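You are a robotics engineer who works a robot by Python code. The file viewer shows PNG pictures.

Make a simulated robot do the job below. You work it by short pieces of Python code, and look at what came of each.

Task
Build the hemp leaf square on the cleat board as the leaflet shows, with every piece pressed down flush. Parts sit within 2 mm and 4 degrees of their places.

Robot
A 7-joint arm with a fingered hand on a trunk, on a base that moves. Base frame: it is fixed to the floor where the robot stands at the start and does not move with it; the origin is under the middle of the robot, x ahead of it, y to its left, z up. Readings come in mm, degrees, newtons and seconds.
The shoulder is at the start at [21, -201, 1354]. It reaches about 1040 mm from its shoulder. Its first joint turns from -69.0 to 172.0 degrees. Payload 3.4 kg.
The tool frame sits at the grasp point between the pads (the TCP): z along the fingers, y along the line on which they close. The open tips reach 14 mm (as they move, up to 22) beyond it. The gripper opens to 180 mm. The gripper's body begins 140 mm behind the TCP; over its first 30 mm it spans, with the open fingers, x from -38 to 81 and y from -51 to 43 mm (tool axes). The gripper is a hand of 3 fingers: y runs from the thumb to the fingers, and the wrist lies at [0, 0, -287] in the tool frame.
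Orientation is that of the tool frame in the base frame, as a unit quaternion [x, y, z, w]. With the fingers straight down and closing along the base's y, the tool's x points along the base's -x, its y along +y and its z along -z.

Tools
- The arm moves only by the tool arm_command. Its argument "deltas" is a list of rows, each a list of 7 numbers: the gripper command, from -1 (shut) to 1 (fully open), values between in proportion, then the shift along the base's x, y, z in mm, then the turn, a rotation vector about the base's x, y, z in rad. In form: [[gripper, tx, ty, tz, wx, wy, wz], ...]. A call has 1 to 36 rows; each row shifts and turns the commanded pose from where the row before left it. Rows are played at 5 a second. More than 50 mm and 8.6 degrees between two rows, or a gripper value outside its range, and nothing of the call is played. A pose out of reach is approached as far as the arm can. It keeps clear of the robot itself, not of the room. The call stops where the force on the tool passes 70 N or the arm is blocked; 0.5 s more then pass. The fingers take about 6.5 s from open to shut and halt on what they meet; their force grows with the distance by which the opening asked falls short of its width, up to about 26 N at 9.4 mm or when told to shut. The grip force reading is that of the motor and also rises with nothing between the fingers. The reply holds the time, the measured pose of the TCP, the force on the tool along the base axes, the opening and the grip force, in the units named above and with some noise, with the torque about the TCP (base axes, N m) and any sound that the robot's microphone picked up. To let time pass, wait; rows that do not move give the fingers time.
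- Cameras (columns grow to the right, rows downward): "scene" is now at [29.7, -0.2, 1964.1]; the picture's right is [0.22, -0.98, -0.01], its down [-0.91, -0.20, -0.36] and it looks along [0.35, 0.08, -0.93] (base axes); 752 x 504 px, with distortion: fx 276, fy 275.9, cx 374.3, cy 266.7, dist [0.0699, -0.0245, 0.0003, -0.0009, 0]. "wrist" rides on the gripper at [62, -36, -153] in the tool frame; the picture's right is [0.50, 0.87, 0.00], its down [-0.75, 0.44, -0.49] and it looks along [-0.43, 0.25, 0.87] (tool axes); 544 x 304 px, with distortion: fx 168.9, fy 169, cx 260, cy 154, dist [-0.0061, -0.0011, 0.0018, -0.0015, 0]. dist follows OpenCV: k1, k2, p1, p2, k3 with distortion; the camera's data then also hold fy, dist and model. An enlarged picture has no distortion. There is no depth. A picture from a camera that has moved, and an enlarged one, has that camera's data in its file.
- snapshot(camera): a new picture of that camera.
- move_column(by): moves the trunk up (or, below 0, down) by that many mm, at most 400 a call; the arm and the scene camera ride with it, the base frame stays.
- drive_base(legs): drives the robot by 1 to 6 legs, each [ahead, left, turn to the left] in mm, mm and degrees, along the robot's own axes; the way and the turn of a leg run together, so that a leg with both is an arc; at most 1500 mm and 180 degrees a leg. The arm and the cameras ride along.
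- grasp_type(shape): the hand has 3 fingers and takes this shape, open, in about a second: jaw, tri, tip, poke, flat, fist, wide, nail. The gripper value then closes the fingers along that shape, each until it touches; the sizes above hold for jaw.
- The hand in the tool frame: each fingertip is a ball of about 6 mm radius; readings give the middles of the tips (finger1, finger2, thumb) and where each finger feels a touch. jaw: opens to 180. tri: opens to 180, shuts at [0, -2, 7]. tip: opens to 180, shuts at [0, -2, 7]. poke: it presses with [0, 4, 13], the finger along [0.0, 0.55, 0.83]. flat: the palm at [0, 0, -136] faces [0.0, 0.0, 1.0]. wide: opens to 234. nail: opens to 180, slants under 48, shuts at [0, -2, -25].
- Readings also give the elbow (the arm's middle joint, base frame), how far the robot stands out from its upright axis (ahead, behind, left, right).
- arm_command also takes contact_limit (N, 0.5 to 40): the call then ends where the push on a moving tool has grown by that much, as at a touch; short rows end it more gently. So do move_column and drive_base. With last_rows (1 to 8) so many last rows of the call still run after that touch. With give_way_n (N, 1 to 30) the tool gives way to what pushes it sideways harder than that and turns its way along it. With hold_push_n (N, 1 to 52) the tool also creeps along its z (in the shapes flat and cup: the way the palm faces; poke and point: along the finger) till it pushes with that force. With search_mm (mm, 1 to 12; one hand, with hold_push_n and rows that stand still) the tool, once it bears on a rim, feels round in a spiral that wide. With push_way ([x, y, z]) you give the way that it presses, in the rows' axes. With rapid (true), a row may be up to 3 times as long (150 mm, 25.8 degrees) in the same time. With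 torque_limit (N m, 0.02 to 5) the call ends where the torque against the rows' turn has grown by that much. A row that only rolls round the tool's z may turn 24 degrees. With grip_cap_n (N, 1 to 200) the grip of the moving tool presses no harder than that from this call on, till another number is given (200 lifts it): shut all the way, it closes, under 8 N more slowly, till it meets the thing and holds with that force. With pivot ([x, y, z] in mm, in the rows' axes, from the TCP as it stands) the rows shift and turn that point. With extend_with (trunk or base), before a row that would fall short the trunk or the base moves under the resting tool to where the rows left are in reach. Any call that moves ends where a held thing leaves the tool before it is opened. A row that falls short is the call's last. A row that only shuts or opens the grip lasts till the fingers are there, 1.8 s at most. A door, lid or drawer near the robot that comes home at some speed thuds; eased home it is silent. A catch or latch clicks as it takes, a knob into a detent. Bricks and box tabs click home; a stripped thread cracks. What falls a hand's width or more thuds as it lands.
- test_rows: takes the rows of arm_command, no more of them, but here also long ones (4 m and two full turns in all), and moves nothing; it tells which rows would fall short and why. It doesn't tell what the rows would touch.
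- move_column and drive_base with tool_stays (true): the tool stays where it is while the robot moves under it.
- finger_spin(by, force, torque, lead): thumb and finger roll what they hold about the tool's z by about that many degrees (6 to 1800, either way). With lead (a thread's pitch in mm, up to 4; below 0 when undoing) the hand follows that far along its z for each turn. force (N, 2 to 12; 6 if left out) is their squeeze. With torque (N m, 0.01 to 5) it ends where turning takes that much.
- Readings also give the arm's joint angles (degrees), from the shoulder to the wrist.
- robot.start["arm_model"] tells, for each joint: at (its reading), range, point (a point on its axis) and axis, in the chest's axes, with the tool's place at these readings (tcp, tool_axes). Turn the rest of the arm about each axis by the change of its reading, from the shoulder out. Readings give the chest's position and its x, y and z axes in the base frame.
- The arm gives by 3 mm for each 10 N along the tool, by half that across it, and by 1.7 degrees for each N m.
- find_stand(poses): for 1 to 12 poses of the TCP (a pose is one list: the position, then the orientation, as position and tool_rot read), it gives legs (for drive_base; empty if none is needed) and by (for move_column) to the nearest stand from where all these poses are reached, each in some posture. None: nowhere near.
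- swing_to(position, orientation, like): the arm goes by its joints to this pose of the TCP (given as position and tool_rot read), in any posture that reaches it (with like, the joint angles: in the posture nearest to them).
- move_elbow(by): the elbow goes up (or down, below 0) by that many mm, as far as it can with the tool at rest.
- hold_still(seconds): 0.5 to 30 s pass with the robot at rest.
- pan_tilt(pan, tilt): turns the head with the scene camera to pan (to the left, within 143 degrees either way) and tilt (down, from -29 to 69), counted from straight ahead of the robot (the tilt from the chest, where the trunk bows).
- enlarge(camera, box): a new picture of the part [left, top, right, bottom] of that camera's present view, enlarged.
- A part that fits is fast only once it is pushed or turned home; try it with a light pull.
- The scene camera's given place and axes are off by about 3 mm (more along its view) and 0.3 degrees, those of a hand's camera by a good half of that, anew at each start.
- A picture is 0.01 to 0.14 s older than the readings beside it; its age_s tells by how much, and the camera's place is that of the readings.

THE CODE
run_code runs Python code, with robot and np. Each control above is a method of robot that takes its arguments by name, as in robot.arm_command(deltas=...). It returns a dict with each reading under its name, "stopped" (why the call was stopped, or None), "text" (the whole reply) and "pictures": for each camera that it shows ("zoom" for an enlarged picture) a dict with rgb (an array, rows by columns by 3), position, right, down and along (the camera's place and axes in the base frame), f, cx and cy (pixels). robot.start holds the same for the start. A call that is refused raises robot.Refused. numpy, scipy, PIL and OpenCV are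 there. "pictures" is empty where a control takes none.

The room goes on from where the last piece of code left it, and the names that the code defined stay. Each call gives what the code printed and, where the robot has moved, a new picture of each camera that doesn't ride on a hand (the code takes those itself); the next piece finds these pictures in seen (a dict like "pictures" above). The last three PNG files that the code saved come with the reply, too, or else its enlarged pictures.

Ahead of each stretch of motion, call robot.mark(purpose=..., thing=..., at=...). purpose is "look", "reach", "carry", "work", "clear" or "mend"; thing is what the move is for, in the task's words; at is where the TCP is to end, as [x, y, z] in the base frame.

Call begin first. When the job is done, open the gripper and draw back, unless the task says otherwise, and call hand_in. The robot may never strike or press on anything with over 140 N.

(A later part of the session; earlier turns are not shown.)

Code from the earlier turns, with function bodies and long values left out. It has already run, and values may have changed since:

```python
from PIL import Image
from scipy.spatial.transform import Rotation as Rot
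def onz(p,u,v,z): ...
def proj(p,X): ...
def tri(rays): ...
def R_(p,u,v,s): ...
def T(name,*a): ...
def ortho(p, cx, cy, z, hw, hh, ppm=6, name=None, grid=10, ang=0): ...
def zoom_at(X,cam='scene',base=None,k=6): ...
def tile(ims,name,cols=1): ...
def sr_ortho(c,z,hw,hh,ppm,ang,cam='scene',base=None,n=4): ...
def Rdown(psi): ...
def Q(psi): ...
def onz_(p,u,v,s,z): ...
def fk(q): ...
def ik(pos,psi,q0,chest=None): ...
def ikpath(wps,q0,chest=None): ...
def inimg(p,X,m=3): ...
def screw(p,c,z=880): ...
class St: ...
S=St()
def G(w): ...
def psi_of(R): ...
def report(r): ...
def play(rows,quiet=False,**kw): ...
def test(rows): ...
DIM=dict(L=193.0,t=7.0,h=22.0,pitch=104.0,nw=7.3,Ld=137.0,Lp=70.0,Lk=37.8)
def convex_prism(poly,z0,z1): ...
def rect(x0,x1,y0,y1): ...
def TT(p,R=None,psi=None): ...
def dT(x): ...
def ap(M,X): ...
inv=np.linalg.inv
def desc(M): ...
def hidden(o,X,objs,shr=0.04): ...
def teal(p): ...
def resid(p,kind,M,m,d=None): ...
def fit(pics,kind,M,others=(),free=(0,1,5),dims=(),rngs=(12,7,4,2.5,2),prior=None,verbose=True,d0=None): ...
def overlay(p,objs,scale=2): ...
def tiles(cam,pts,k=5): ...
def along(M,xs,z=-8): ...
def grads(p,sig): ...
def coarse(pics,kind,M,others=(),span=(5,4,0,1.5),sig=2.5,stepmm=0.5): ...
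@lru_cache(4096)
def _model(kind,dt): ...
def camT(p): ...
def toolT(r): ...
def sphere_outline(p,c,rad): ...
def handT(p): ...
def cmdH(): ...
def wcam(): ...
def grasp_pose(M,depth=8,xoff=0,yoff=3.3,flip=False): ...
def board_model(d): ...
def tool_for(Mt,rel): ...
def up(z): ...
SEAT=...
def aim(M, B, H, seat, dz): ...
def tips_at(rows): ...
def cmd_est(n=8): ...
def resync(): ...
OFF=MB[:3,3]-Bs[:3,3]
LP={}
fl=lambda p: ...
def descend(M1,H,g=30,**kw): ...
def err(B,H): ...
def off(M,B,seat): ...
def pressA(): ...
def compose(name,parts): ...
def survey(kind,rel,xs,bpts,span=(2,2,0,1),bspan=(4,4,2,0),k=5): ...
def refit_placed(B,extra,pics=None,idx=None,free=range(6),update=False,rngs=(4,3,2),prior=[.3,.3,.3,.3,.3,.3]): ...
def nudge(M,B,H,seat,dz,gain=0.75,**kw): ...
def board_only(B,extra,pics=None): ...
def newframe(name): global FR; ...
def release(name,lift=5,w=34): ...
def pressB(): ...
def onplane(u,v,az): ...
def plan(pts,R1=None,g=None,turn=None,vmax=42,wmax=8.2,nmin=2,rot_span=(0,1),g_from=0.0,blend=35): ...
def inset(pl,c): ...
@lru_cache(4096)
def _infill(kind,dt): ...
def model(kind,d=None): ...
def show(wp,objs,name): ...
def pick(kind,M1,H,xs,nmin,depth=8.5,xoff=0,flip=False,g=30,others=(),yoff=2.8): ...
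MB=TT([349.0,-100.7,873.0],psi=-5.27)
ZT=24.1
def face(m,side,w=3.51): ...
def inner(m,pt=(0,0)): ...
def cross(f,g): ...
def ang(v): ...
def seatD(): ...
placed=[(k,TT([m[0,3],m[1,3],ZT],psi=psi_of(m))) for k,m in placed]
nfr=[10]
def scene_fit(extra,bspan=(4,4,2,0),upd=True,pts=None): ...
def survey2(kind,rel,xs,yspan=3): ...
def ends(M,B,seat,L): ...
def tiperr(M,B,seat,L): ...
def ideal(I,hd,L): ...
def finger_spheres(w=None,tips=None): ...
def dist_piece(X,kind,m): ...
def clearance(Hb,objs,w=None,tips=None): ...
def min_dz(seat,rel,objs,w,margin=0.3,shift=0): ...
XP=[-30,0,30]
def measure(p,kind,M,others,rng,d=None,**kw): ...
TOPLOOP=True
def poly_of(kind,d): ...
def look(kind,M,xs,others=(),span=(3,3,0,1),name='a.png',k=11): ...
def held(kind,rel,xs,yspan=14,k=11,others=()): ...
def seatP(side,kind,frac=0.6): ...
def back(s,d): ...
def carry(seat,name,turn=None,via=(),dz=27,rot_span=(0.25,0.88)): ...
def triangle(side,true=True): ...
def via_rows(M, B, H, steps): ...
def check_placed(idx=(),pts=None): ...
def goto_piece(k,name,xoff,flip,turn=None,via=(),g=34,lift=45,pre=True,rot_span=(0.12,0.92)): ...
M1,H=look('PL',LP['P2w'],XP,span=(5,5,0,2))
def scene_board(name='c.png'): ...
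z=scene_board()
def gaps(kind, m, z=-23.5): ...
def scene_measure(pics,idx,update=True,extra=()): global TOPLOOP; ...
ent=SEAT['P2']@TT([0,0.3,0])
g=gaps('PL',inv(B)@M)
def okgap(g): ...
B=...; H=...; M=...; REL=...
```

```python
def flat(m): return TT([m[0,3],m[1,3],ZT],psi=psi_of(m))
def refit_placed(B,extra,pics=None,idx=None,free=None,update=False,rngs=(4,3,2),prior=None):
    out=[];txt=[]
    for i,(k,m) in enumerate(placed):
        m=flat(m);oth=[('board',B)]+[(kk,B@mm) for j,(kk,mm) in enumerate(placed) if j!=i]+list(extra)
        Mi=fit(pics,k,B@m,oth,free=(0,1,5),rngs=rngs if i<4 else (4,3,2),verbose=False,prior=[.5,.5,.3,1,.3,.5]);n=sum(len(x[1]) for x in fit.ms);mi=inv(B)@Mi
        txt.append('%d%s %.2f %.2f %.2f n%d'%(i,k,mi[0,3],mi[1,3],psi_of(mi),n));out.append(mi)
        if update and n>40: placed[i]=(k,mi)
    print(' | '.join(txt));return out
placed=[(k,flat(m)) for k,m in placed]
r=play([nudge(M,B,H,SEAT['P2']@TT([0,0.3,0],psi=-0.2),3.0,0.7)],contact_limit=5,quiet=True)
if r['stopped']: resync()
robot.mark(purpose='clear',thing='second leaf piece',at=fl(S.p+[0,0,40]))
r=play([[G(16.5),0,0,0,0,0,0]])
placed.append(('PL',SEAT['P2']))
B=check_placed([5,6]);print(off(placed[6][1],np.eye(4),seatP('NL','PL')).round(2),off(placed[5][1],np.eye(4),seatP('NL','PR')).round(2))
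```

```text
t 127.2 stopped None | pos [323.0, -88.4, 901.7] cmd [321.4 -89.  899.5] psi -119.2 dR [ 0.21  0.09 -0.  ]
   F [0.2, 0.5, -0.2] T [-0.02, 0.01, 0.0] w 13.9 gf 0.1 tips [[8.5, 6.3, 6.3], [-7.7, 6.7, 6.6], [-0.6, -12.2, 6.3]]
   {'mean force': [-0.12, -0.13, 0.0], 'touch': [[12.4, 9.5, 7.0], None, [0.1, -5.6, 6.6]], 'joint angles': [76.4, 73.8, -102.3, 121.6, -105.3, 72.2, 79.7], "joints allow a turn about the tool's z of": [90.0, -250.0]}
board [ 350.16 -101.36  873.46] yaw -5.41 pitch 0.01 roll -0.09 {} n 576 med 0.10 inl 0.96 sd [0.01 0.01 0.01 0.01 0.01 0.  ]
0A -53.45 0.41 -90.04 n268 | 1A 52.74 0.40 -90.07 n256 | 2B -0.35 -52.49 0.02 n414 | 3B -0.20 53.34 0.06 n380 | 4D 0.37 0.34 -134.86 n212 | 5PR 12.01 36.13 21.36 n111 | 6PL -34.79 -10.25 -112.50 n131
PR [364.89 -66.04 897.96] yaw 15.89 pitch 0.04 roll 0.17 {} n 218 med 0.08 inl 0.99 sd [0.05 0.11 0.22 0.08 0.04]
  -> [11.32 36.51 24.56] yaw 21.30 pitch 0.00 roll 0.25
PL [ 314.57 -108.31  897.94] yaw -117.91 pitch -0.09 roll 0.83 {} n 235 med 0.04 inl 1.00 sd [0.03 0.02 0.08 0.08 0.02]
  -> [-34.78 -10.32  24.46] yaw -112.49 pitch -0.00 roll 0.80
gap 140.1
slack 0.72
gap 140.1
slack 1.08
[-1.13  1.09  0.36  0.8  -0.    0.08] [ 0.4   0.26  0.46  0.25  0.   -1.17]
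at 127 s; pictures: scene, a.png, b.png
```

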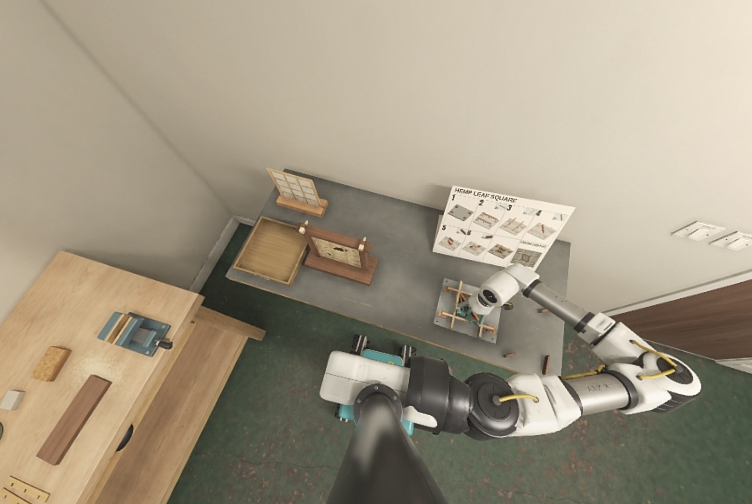

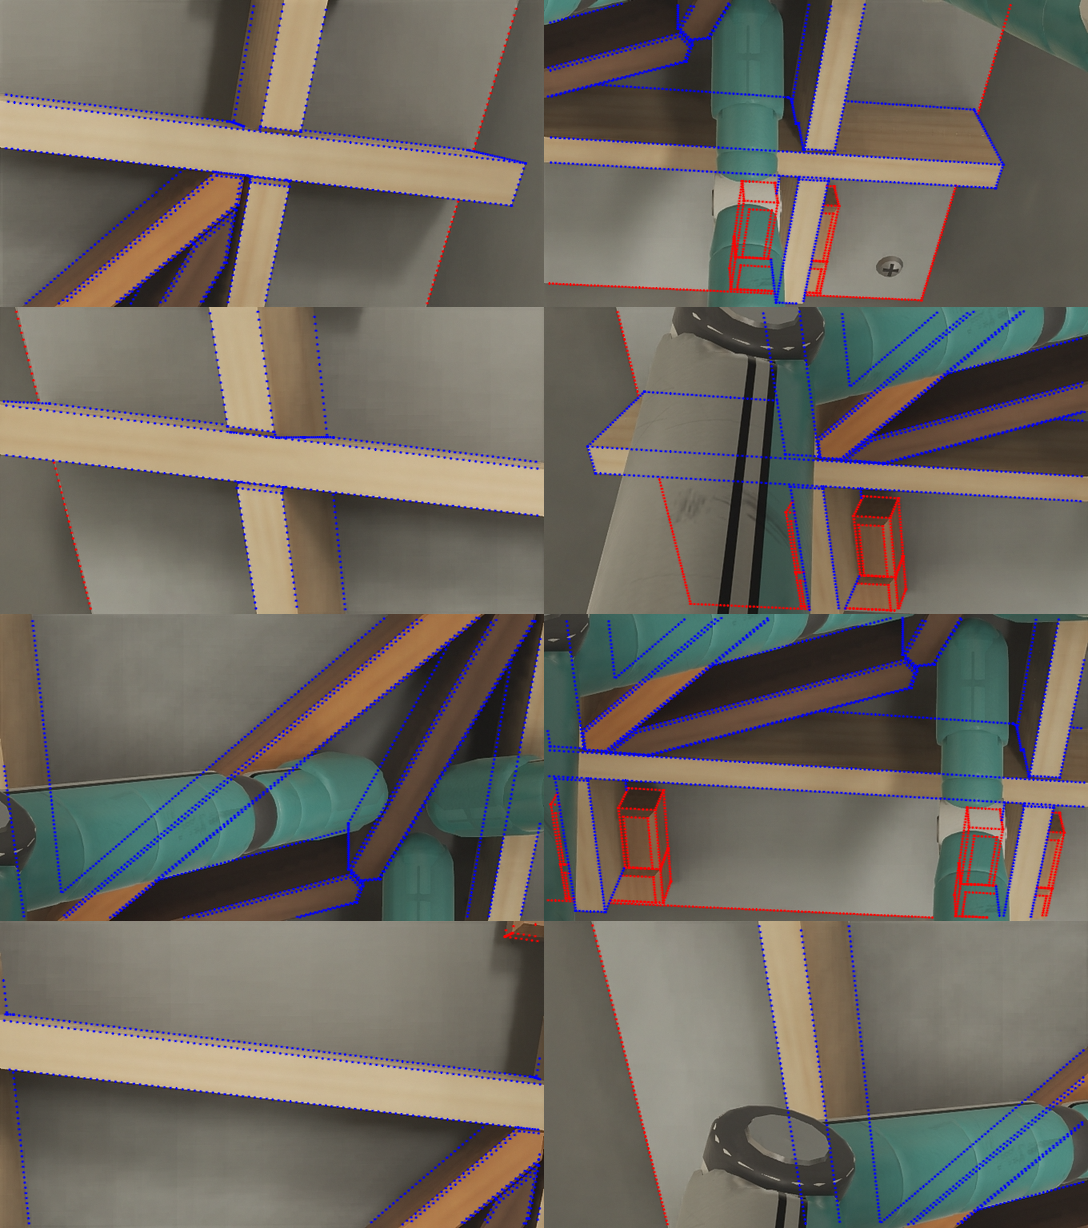

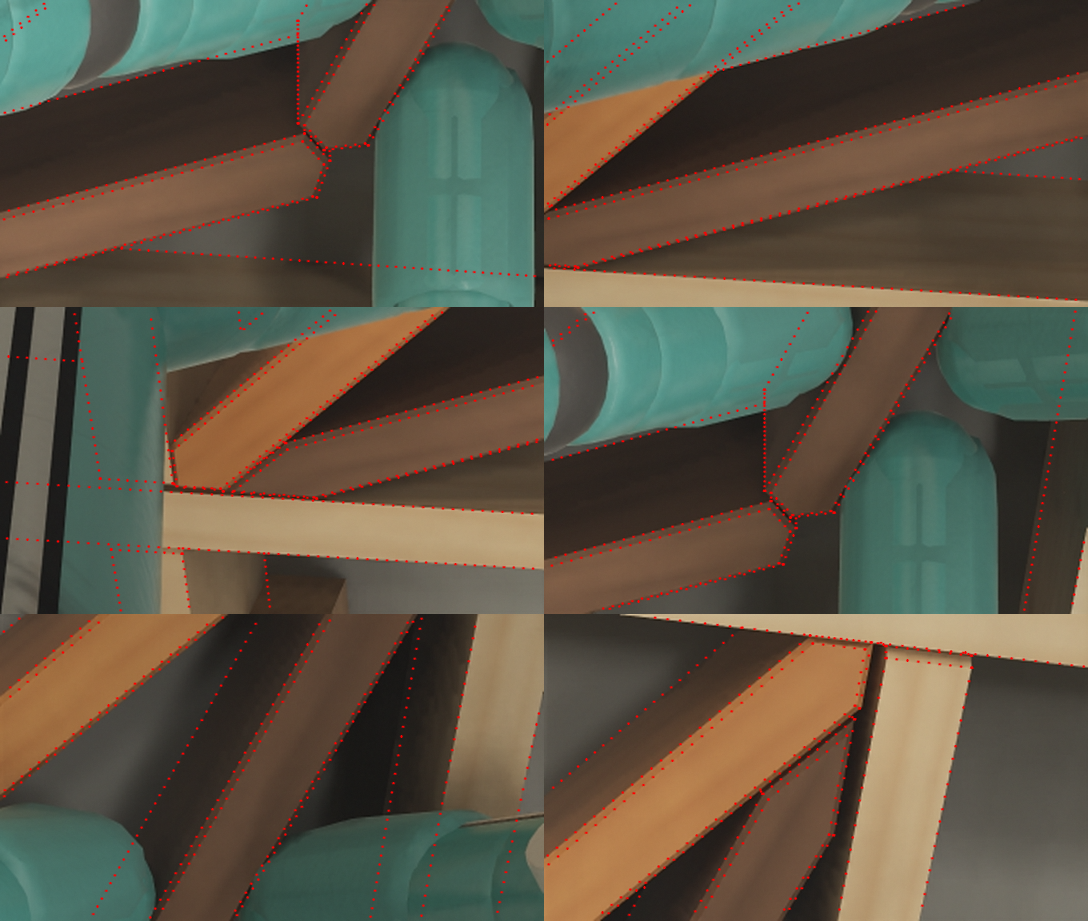

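```python
def goto_piece(k,name,xoff,flip,turn=None,via=(),g=34,lift=45,pre=True,rot_span=(0.12,0.92),dry=False):
    pre=[[S.g,0,0,2,0,0,0],[G(20),0,0,4,0,0,0],[G(20),0,0,8,0,0,0]] if pre else []
    p0=S.p.copy();S.p=S.p+[0,0,sum(r[3] for r in pre)]
    p,R=grasp_pose(LP[k+'w'],depth=5,yoff=2.8,xoff=xoff,flip=flip);p+=np.array([2.2,-0.3,-0.3])
    rows=plan([np.r_[S.p[:2],max(S.p[2]+15,892+lift)],*via,p+[0,0,48],p+[0,0,22]],R,G(g),turn=turn,rot_span=rot_span);S.p=p0
    rows=pre+rows
    t=robot.test_rows(deltas=[fl(x) for x in rows])['text']
    if dry: print(len(rows),t);return rows
    assert t.startswith('every'),t
    robot.mark(purpose='reach',thing=name,at=fl(p))
    return play(rows)
r=goto_piece('P1','third leaf piece',-21,True)
M1,H=look('PL',LP['P1w'],XP,span=(5,5,0,2));fit(look.wp,'PL',M1,dims=('bl','br'),rngs=(3,3))
z=scene_board()
```

```text
t 131.3 stopped None | pos [422.3, -419.4, 909.2] cmd [ 421.  -418.8  909.2] psi -65.1 dR [-0.13  0.22 -0.07]
   F [0.0, 0.4, 0.0] T [0.01, 0.02, 0.02] w 34.5 gf 0.1 tips [[20.1, 11.4, 7.5], [-19.4, 11.8, 7.5], [0.2, -22.5, 7.2]]
   {'joint angles': [79.1, 83.9, -101.7, 74.4, -85.3, 67.8, -35.2], "joints allow a turn about the tool's z of": [200.0, -130.0]}
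PL [ 414.64 -400.51  884.66] yaw 114.79 pitch 0.00 roll 0.00 {} n 326 med 0.05 inl 1.00 sd [0.05 0.03 0.17 0.02]
rel [-20.72   2.26 -24.74] yaw 179.93 pitch 0.07 roll -0.32 hand z 909.4
PL [ 414.63 -400.5   884.66] yaw 114.80 pitch 0.00 roll 0.00 {'bl': np.float64(-0.03), 'br': np.float64(-0.01)} n 331 med 0.05 inl 0.99 sd [0.03 0.01 0.02 0.05 0.06]
at 131 s; pictures: scene, a.png, c.png
```

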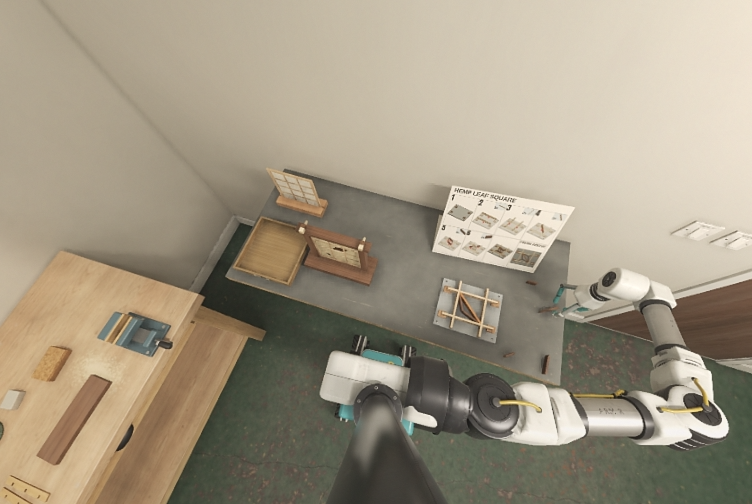

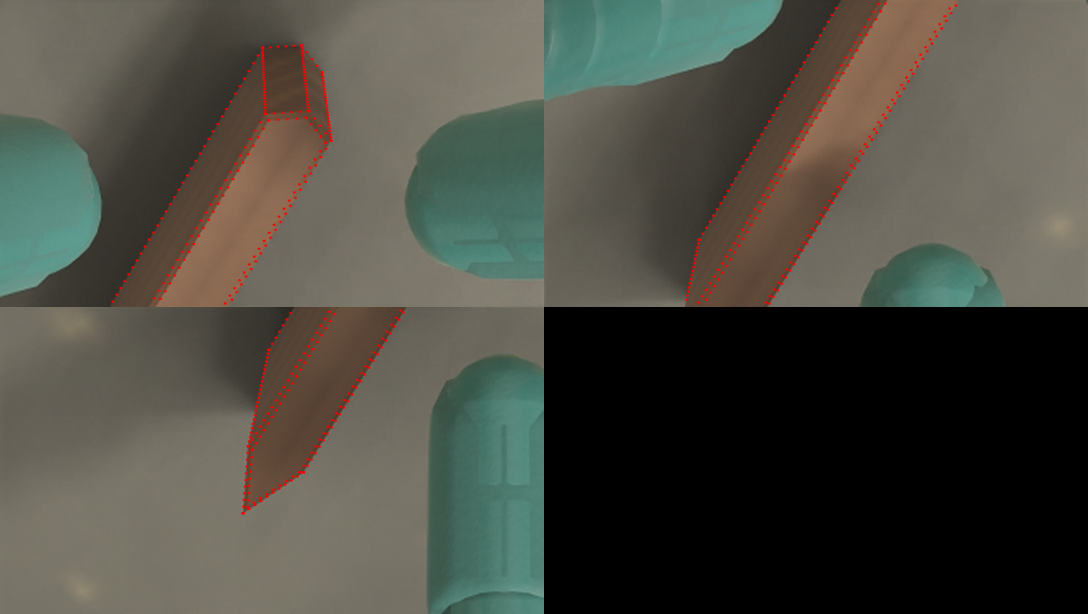

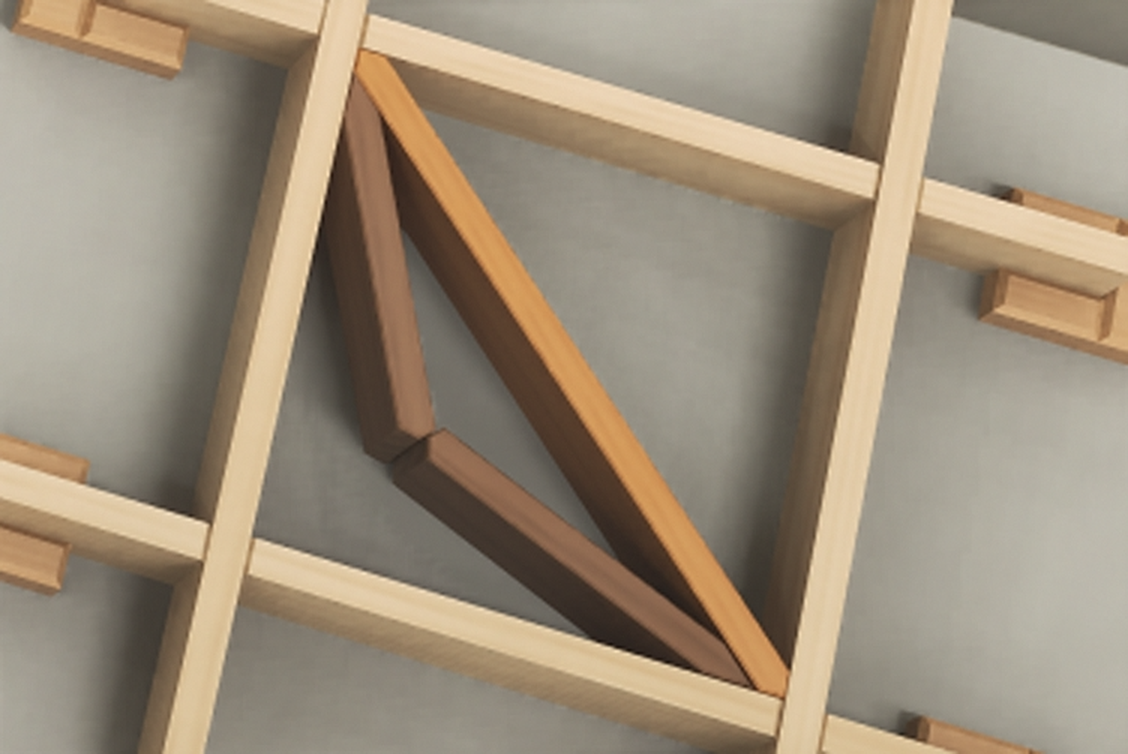

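```python
REL=pick('PL',M1,H,XP,150,depth=5.0,xoff=-22,flip=True,g=28)
assert abs(abs(psi_of(REL))-180)<12 and S.r['width']>5 and abs(REL[2,3])<3
SEAT['P1']=seatP('FR','PL');BIAS=np.array([1.6,1.4,-1.3])
r=carry(back(SEAT['P1'],2.5),'third leaf piece')
M,B,H=survey2('PL',REL,XP);SEAT['P1']=seatP('FR','PL');ends(M,B,SEAT['P1'],DIM['Lp']);REL=inv(H)@M
print('now',gaps('PL',inv(B)@M),'seat',gaps('PL',SEAT['P1']))
for dz in (2,3,4,5,6): print(dz,[clearance(up(dz)@SEAT['P1']@inv(REL),placed,w).round(1) for w in (None,14,16)])
```

```text
PL [ 415.45 -400.64  885.56] yaw 113.83 pitch 0.00 roll 0.00 {} n 343 med 0.05 inl 1.00 sd [0.04 0.02 0.12 0.02]
rel [-21.33   3.86  -1.9 ] yaw 178.96 pitch 0.10 roll -0.02 hand z 887.4
t 134.2 stopped None | pos [421.7, -419.5, 886.4] cmd [ 420.9 -420.2  887. ] psi -65.1 dR [-0.03 -0.25  0.01]
   F [0.2, 0.9, 0.7] T [-0.01, -0.01, 0.02] w 7.7 gf 25.7 tips [[2.5, 5.1, 5.7], [-3.7, 4.6, 5.3], [0.3, -9.3, 6.1]]
   {'mean force': [0.1, 0.15, 0.05], 'touch': [None, None, [0.3, -6.6, 6.0]], 'joint angles': [76.4, 82.9, -102.5, 72.8, -83.8, 64.2, -36.0], "joints allow a turn about the tool's z of": [210.0, -130.0]}
PL [ 413.93 -400.88  887.35] yaw 113.01 pitch 0.34 roll -1.20 {} n 257 med 0.10 inl 1.00 sd [0.05 0.03 0.13 0.04 0.08 0.02]
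held [-21.6    2.56  -0.07] yaw 178.14 pitch 0.44 roll -1.15 score 60
gap 140.1
slack 0.78
t 137.5 stopped None | pos [375.4, -107.8, 922.5] cmd [ 374.1 -111.3  922.7] psi -116.0 dR [0.06 0.21 0.02]
   F [-1.0, 0.2, 0.8] T [-0.02, -0.02, 0.02] w 7.7 gf 25.9 tips [[2.5, 5.1, 5.7], [-3.7, 4.6, 5.3], [0.3, -9.3, 6.1]]
   {'touch': [None, None, [-0.6, -5.8, 6.2]], 'joint angles': [81.7, 73.5, -102.4, 115.1, -100.3, 72.6, 69.1], "joints allow a turn about the tool's z of": [100.0, -240.0]}
PL [385.69 -90.47 922.85] yaw 62.15 pitch -0.01 roll 0.12 {} n 246 med 0.04 inl 0.98 sd [0.04 0.03 0.13 0.05 0.06 0.02]
held [-21.61   2.66   0.07] yaw 177.97 pitch 0.42 roll -1.30 score 52
board [349.71 -99.45 871.56] yaw -5.27 pitch 0.06 roll -0.08 {} n 572 med 0.17 inl 0.91 sd [0.01 0.01 0.02 0.01 0.01 0.01]
0A -52.93 0.34 -90.00 n234 | 1A 52.63 0.44 -90.02 n283 | 2B -0.27 -52.52 0.06 n354 | 3B -0.21 53.26 0.09 n230 | 4D 0.11 0.22 -134.78 n168 | 5PR 11.25 36.69 21.29 n131 | 6PL -34.84 -10.34 -112.99 n98
actual-cmd [-0.98  1.22  1.39] [0.19 0.18 0.18]
gap 139.62
slack 0.76
off [ 0.24  0.62 27.25  0.1  -0.1  -0.12] 
 bottom front [0.28 0.58 3.81] back [0.29 0.73 3.69]
now {'1A': 0.55, '4D': -0.74} seat {'1A': 0.11, '4D': -0.07}
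2 [array([9.8, 3.2, 2.6]), array([10.6, -1.9, -1.1]), array([10.5, -2.7, -2. ])]
3 [array([9.9, 3.7, 3.1]), array([10.7, -1.6, -0.7]), array([10.6, -2.3, -1.5])]
4 [array([10.2,  4.2,  3.7]), array([10.9, -1.1, -0.1]), array([10.8, -1.7, -0.9])]
5 [array([10.4,  4.6,  4.3]), array([11.1, -0.5,  0.4]), array([11. , -1.1, -0.4])]
6 [array([10.6,  5.1,  4.8]), array([11.3,  0.1,  1. ]), array([11.2, -0.6,  0.2])]
at 137 s; pictures: scene, b.png, a.png
```

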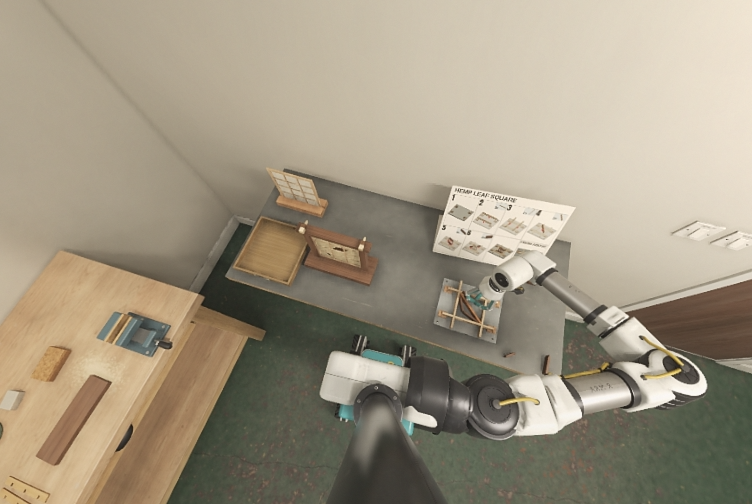

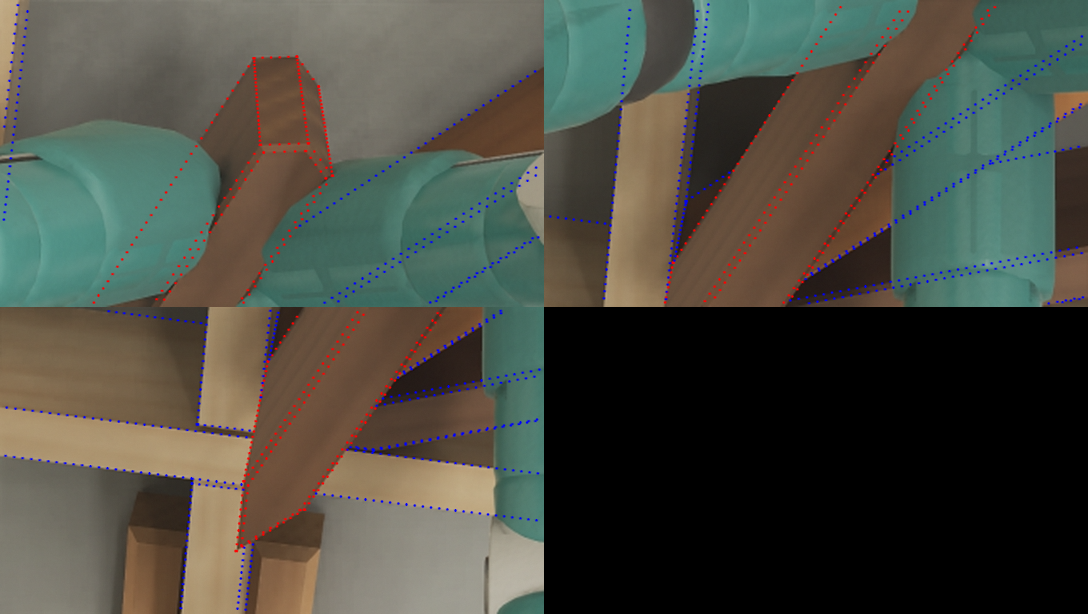

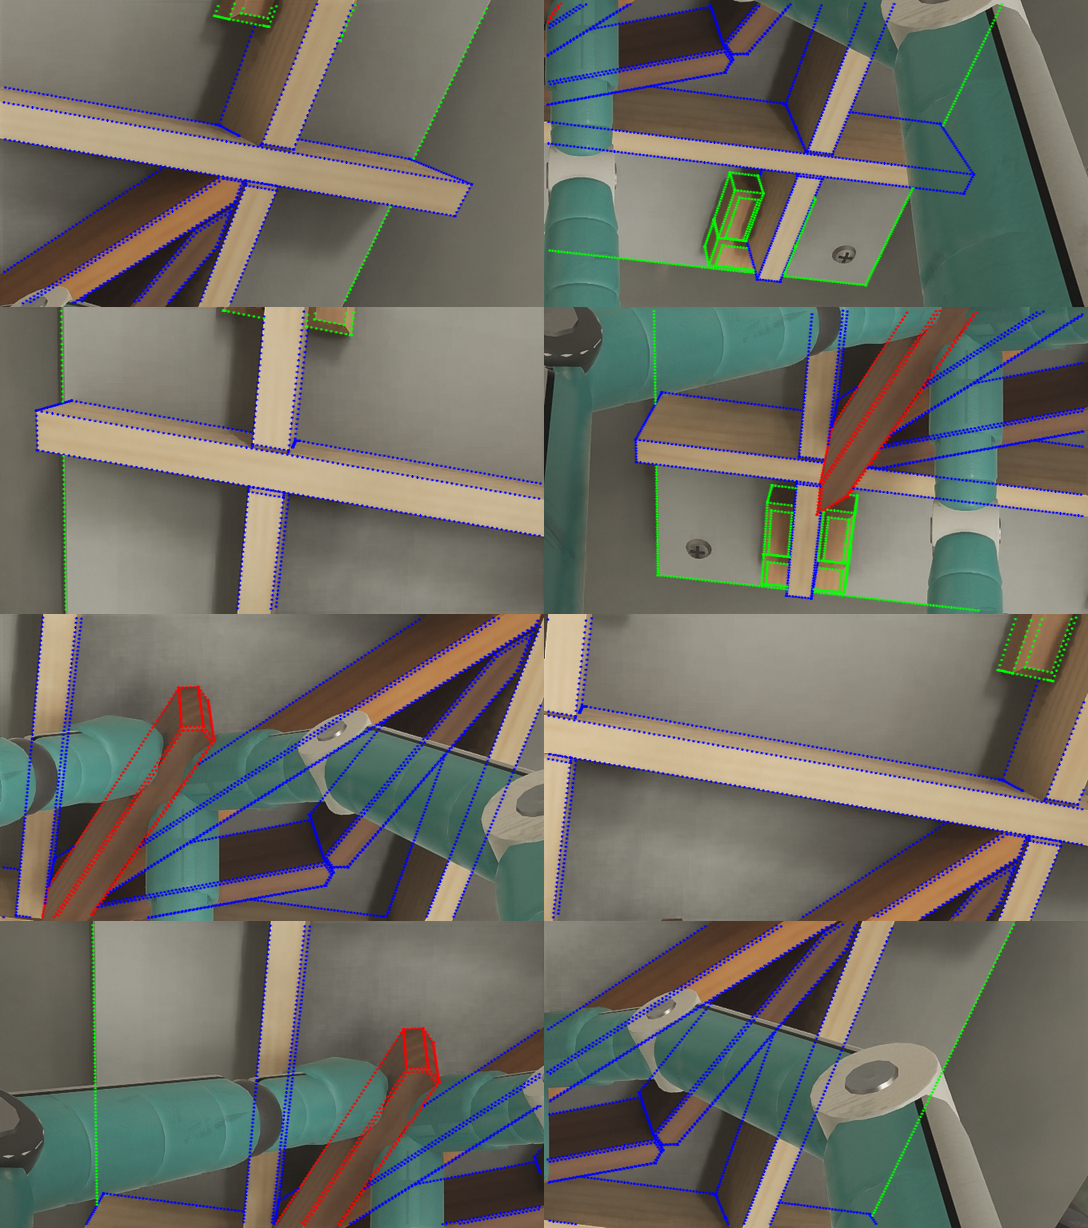

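```python
s=SEAT['P1']
robot.mark(purpose='work',thing='lower third leaf piece into its place',at=fl(S.p-[0,0,22]))
r=play(via_rows(M,B,H,[(back(s,1.7),24.2),(back(s,1.7),20.5),(back(s,1.6),16),(back(s,1.3),12),(back(s,1.0),9)]),contact_limit=4)
if r['stopped']: resync()
M,B,H=survey2('PL',REL,XP);SEAT['P1']=seatP('FR','PL');ends(M,B,SEAT['P1'],DIM['Lp']);REL=inv(H)@M;print('now',gaps('PL',inv(B)@M))
```

```text
t 138.9 stopped None | pos [375.3, -110.5, 904.3] cmd [ 374.1 -112.7  904.5] psi -116.0 dR [ 0.19  0.25 -0.1 ]
   F [0.0, -0.5, 0.0] T [-0.01, 0.05, -0.03] w 7.7 gf 25.9 tips [[2.5, 5.1, 5.7], [-3.7, 4.6, 5.3], [0.3, -9.3, 6.1]]
   {'touch': [None, None, [-0.4, -6.4, 6.1]], 'joint angles': [79.7, 73.0, -103.0, 113.7, -101.5, 70.4, 68.7], "joints allow a turn about the tool's z of": [100.0, -240.0]}
PL [385.75 -94.69 903.55] yaw 62.11 pitch -0.09 roll -0.07 {} n 251 med 0.04 inl 0.98 sd [0.05 0.04 0.15 0.05 0.06 0.02]
held [-21.61   2.65   0.07] yaw 177.94 pitch 0.41 roll -1.34 score 47
board [ 349.79 -100.83  870.94] yaw -5.31 pitch -0.10 roll -0.10 {} n 554 med 0.18 inl 0.91 sd [0.01 0.01 0.02 0.01 0.01 0.01]
0A -52.94 0.35 -90.01 n297 | 1A 52.62 0.43 -90.01 n268 | 2B -0.28 -52.52 0.05 n367 | 3B -0.22 53.24 0.09 n264 | 4D 0.13 0.16 -134.84 n192 | 5PR 11.27 36.67 21.26 n171 | 6PL -34.86 -10.34 -113.00 n115
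actual-cmd [-0.87 -0.16  0.81] [0.35 0.2  0.09]
gap 139.6
slack 0.74
off [-2.19 -0.77  8.47  0.06 -0.14 -0.12] 
 bottom front [ -2.13  -0.82 -14.94] back [ -2.13  -0.67 -15.12]
now {'1A': 0.17, '4D': 1.36}
at 139 s; pictures: scene, b.png, a.png
```

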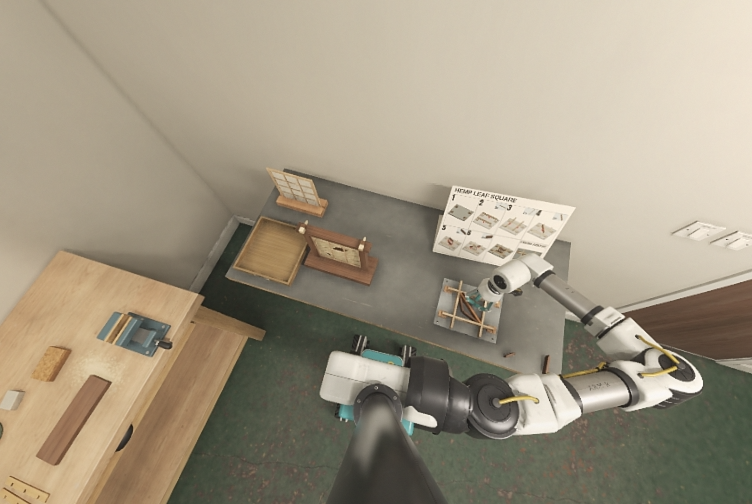

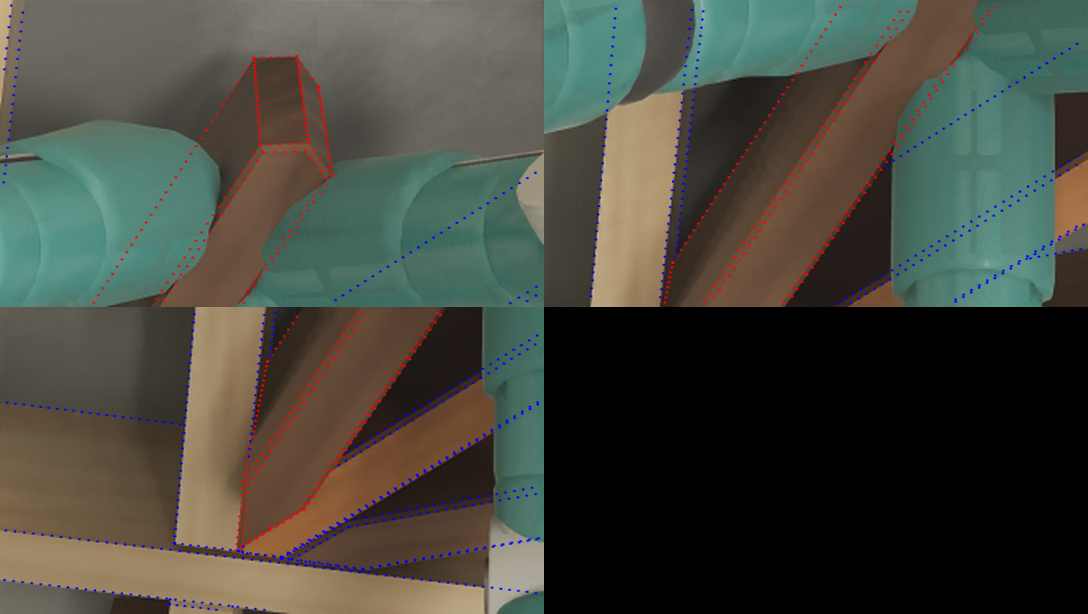

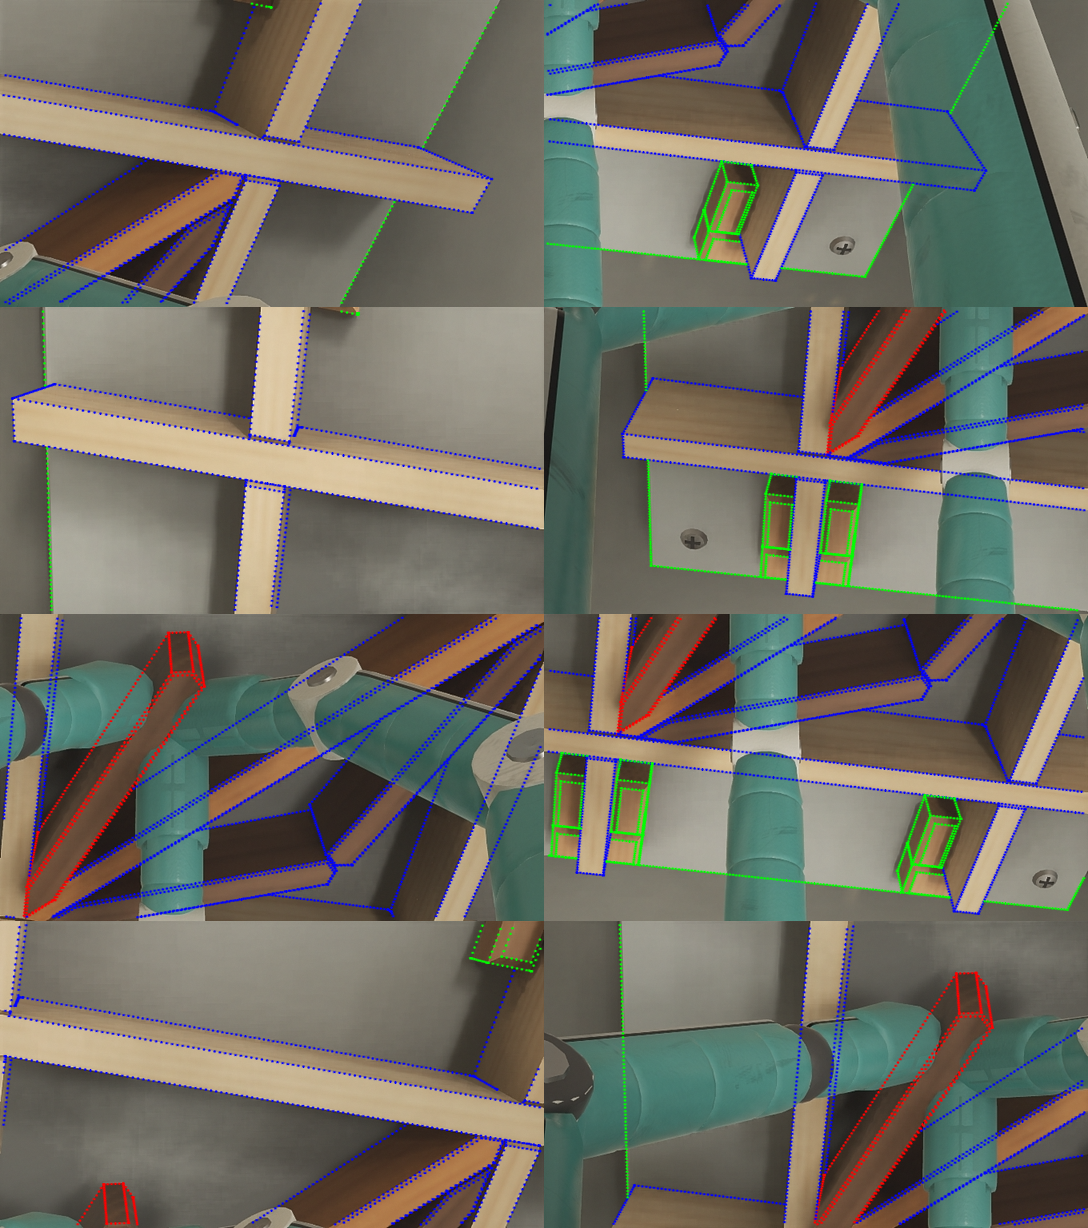

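```python
r=play([nudge(M,B,H,back(SEAT['P1'],-0.4),4.7,1.0)],contact_limit=5,quiet=True)
if r['stopped']: resync()
M,B,H=survey2('PL',REL,XP);SEAT['P1']=seatP('FR','PL');ends(M,B,SEAT['P1'],DIM['Lp']);REL=inv(H)@M;print('now',gaps('PL',inv(B)@M),r['force'])
a,b=tiperr(M,B,SEAT['P1'],DIM['Lp'])
if a[0]>-0.5 and abs(b[1])<0.7:
    robot.mark(purpose='clear',thing='third leaf piece',at=fl(S.p+[0,0,40]))
    r=play([[G(16),0,0,0,0,0,0]])
    placed.append(('PL',SEAT['P1']))
    B=check_placed([7]);print(off(placed[7][1],np.eye(4),seatP('FR','PL')).round(2))
```

```text
PL [385.74 -93.87 902.71] yaw 61.72 pitch -0.00 roll -0.16 {} n 257 med 0.08 inl 0.94 sd [0.06 0.05 0.2  0.05 0.07 0.03]
held [-21.24   3.1    1.39] yaw 177.54 pitch 0.11 roll -1.16 score 41
board [ 350.1  -101.54  872.51] yaw -5.32 pitch -0.07 roll -0.17 {} n 618 med 0.15 inl 0.88 sd [0.01 0.01 0.01 0.01 0.01 0.  ]
0A -52.94 0.35 -90.01 n284 | 1A 52.62 0.43 -90.01 n314 | 2B -0.26 -52.53 0.06 n369 | 3B -0.21 53.26 0.10 n332 | 4D -0.47 -0.24 -134.79 n200 | 5PR 11.13 36.59 21.51 n191 | 6PL -34.85 -10.34 -112.98 n118
actual-cmd [-2.04 -0.74  0.96] [ 0.1   0.1  -0.01]
gap 139.63
slack 0.77
off [-1.04  0.24  6.09 -0.03 -0.13 -0.51] 
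 bottom front [ -0.99  -0.09 -17.33] back [ -0.99   0.54 -17.49]
now {'1A': 0.41, '4D': 0.38} [1.3, 0.4, -0.1]
at 140 s; pictures: scene, b.png, a.png
```

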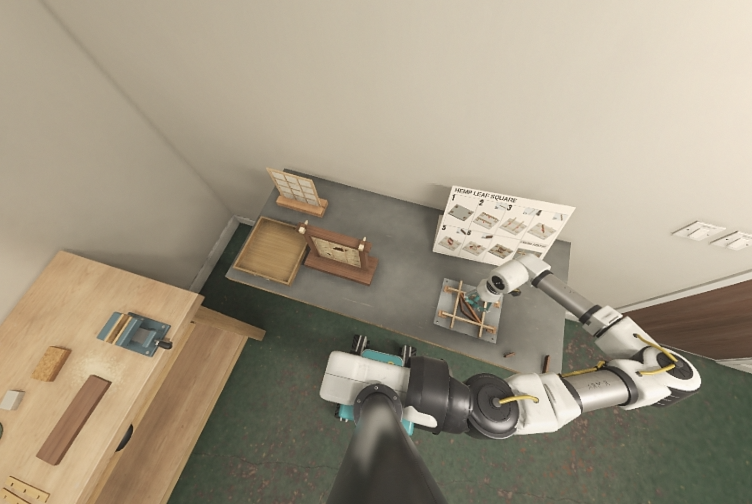

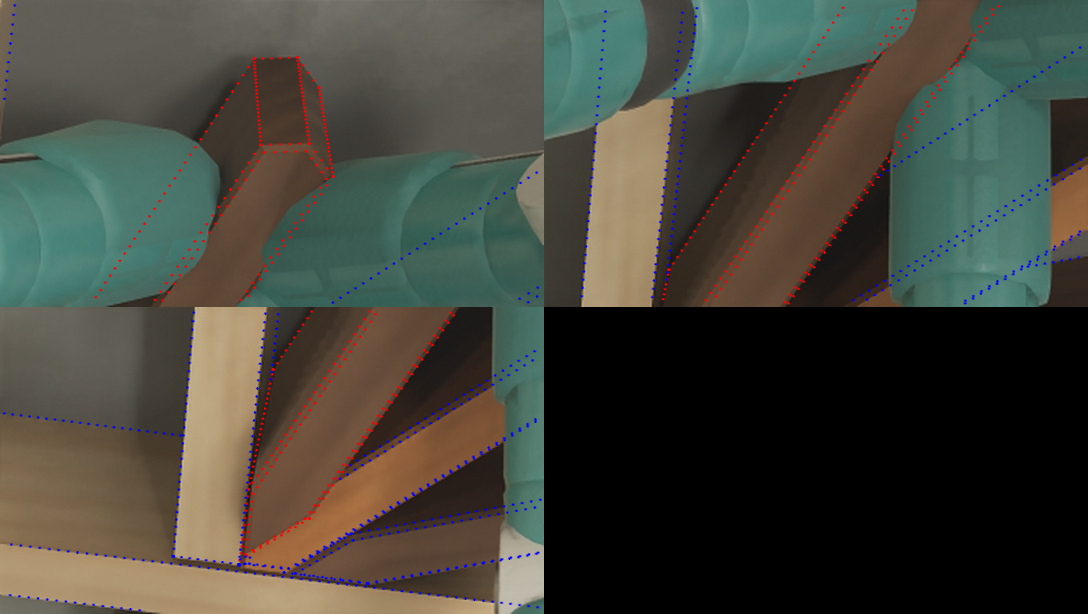

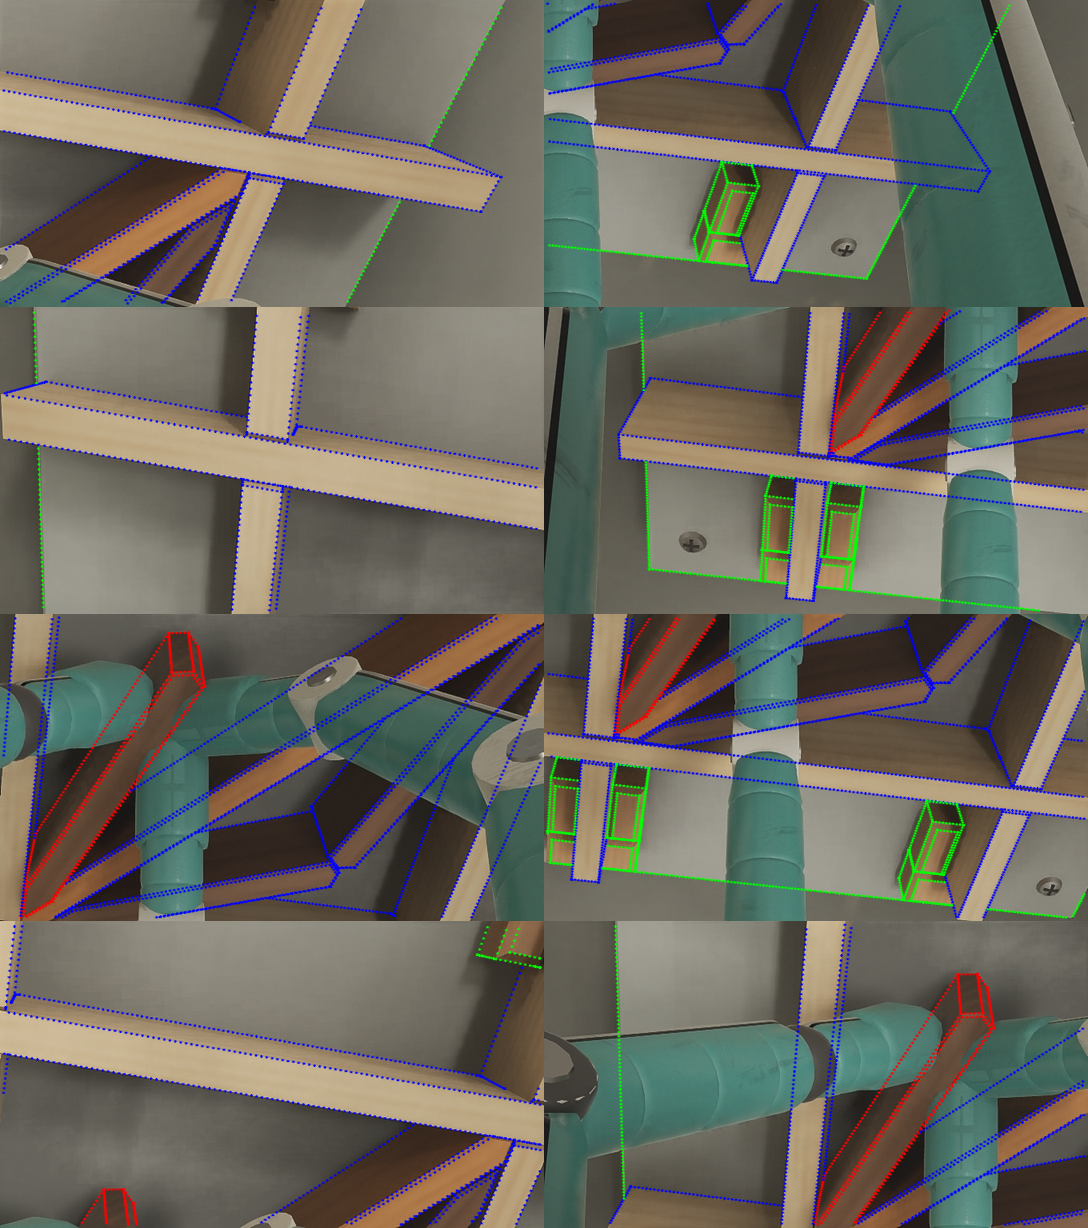

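```python
M=fit(held.wp,'PL',H@TT([-21.61,2.8,0.07],Rot.from_euler('ZYX',[177.6,0.41,-1.3],degrees=True).as_matrix()),[(k,B@m) for k,m in placed],free=range(6),rngs=(3,2.5,2.5),prior=[.1,.1,2,.1,1,.1]);print(desc(inv(H)@M));ends(M,B,SEAT['P1'],DIM['Lp'])
r=play([nudge(M,B,H,back(SEAT['P1'],-0.3),4.3,1.0)],contact_limit=5,quiet=True)
if r['stopped']: resync()
robot.mark(purpose='clear',thing='third leaf piece',at=fl(S.p+[0,0,40]))
r=play([[G(16),0,0,0,0,0,0]])
placed.append(('PL',SEAT['P1']))
B=check_placed([7]);print(off(placed[7][1],np.eye(4),seatP('FR','PL')).round(2))
```

```text
PL [385.6  -93.36 901.34] yaw 61.79 pitch 0.18 roll -0.33 {} n 254 med 0.10 inl 1.00 sd [0.04 0.03 0.11 0.04 0.06 0.02]
[-2.164e+01  2.780e+00  1.000e-02] yaw 177.62 pitch 0.29 roll -1.33
off [-0.65  0.6   4.72 -0.21  0.05 -0.43] 
 bottom front [ -0.67   0.25 -18.82] back [ -0.67   0.78 -18.75]
t 141.4 stopped None | pos [376.4, -107.8, 900.5] cmd [ 375.8 -109.6  900.4] psi -115.3 dR [-0.05  0.05  0.02]
   F [-0.1, 0.1, -0.7] T [0.0, 0.01, -0.02] w 16.5 gf 0.0 tips [[5.7, 6.6, 5.9], [-6.9, 7.4, 6.1], [0.0, -13.2, 5.6]]
   {'mean force': [0.0, -0.2, 0.09], 'joint angles': [79.3, 72.1, -103.1, 113.6, -102.2, 70.4, 69.2], "joints allow a turn about the tool's z of": [100.0, -240.0]}
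board [ 348.97 -100.04  872.04] yaw -5.32 pitch -0.01 roll 0.01 {} n 630 med 0.17 inl 0.89 sd [0.01 0.01 0.01 0.01 0.01 0.  ]
0A -52.95 0.38 -90.00 n283 | 1A 52.72 0.46 -89.96 n300 | 2B -0.18 -52.48 0.05 n370 | 3B -0.23 53.36 0.02 n342 | 4D -0.36 0.55 -134.79 n244 | 5PR 10.74 36.40 22.14 n181 | 6PL -35.24 -10.68 -112.76 n112 | 7PL 35.75 13.19 67.61 n167
PL [385.65 -90.15 896.01] yaw 62.35 pitch -0.02 roll -0.03 {} n 252 med 0.12 inl 0.92 sd [0.05 0.03 0.14 0.16 0.02]
  -> [35.61 13.25 23.96] yaw 67.67 pitch -0.00 roll -0.02
gap 139.66
slack 0.73
[ 1.41  0.46 -0.14 -0.02 -0.    0.11]
at 141 s; pictures: scene, a.png, b.png
```

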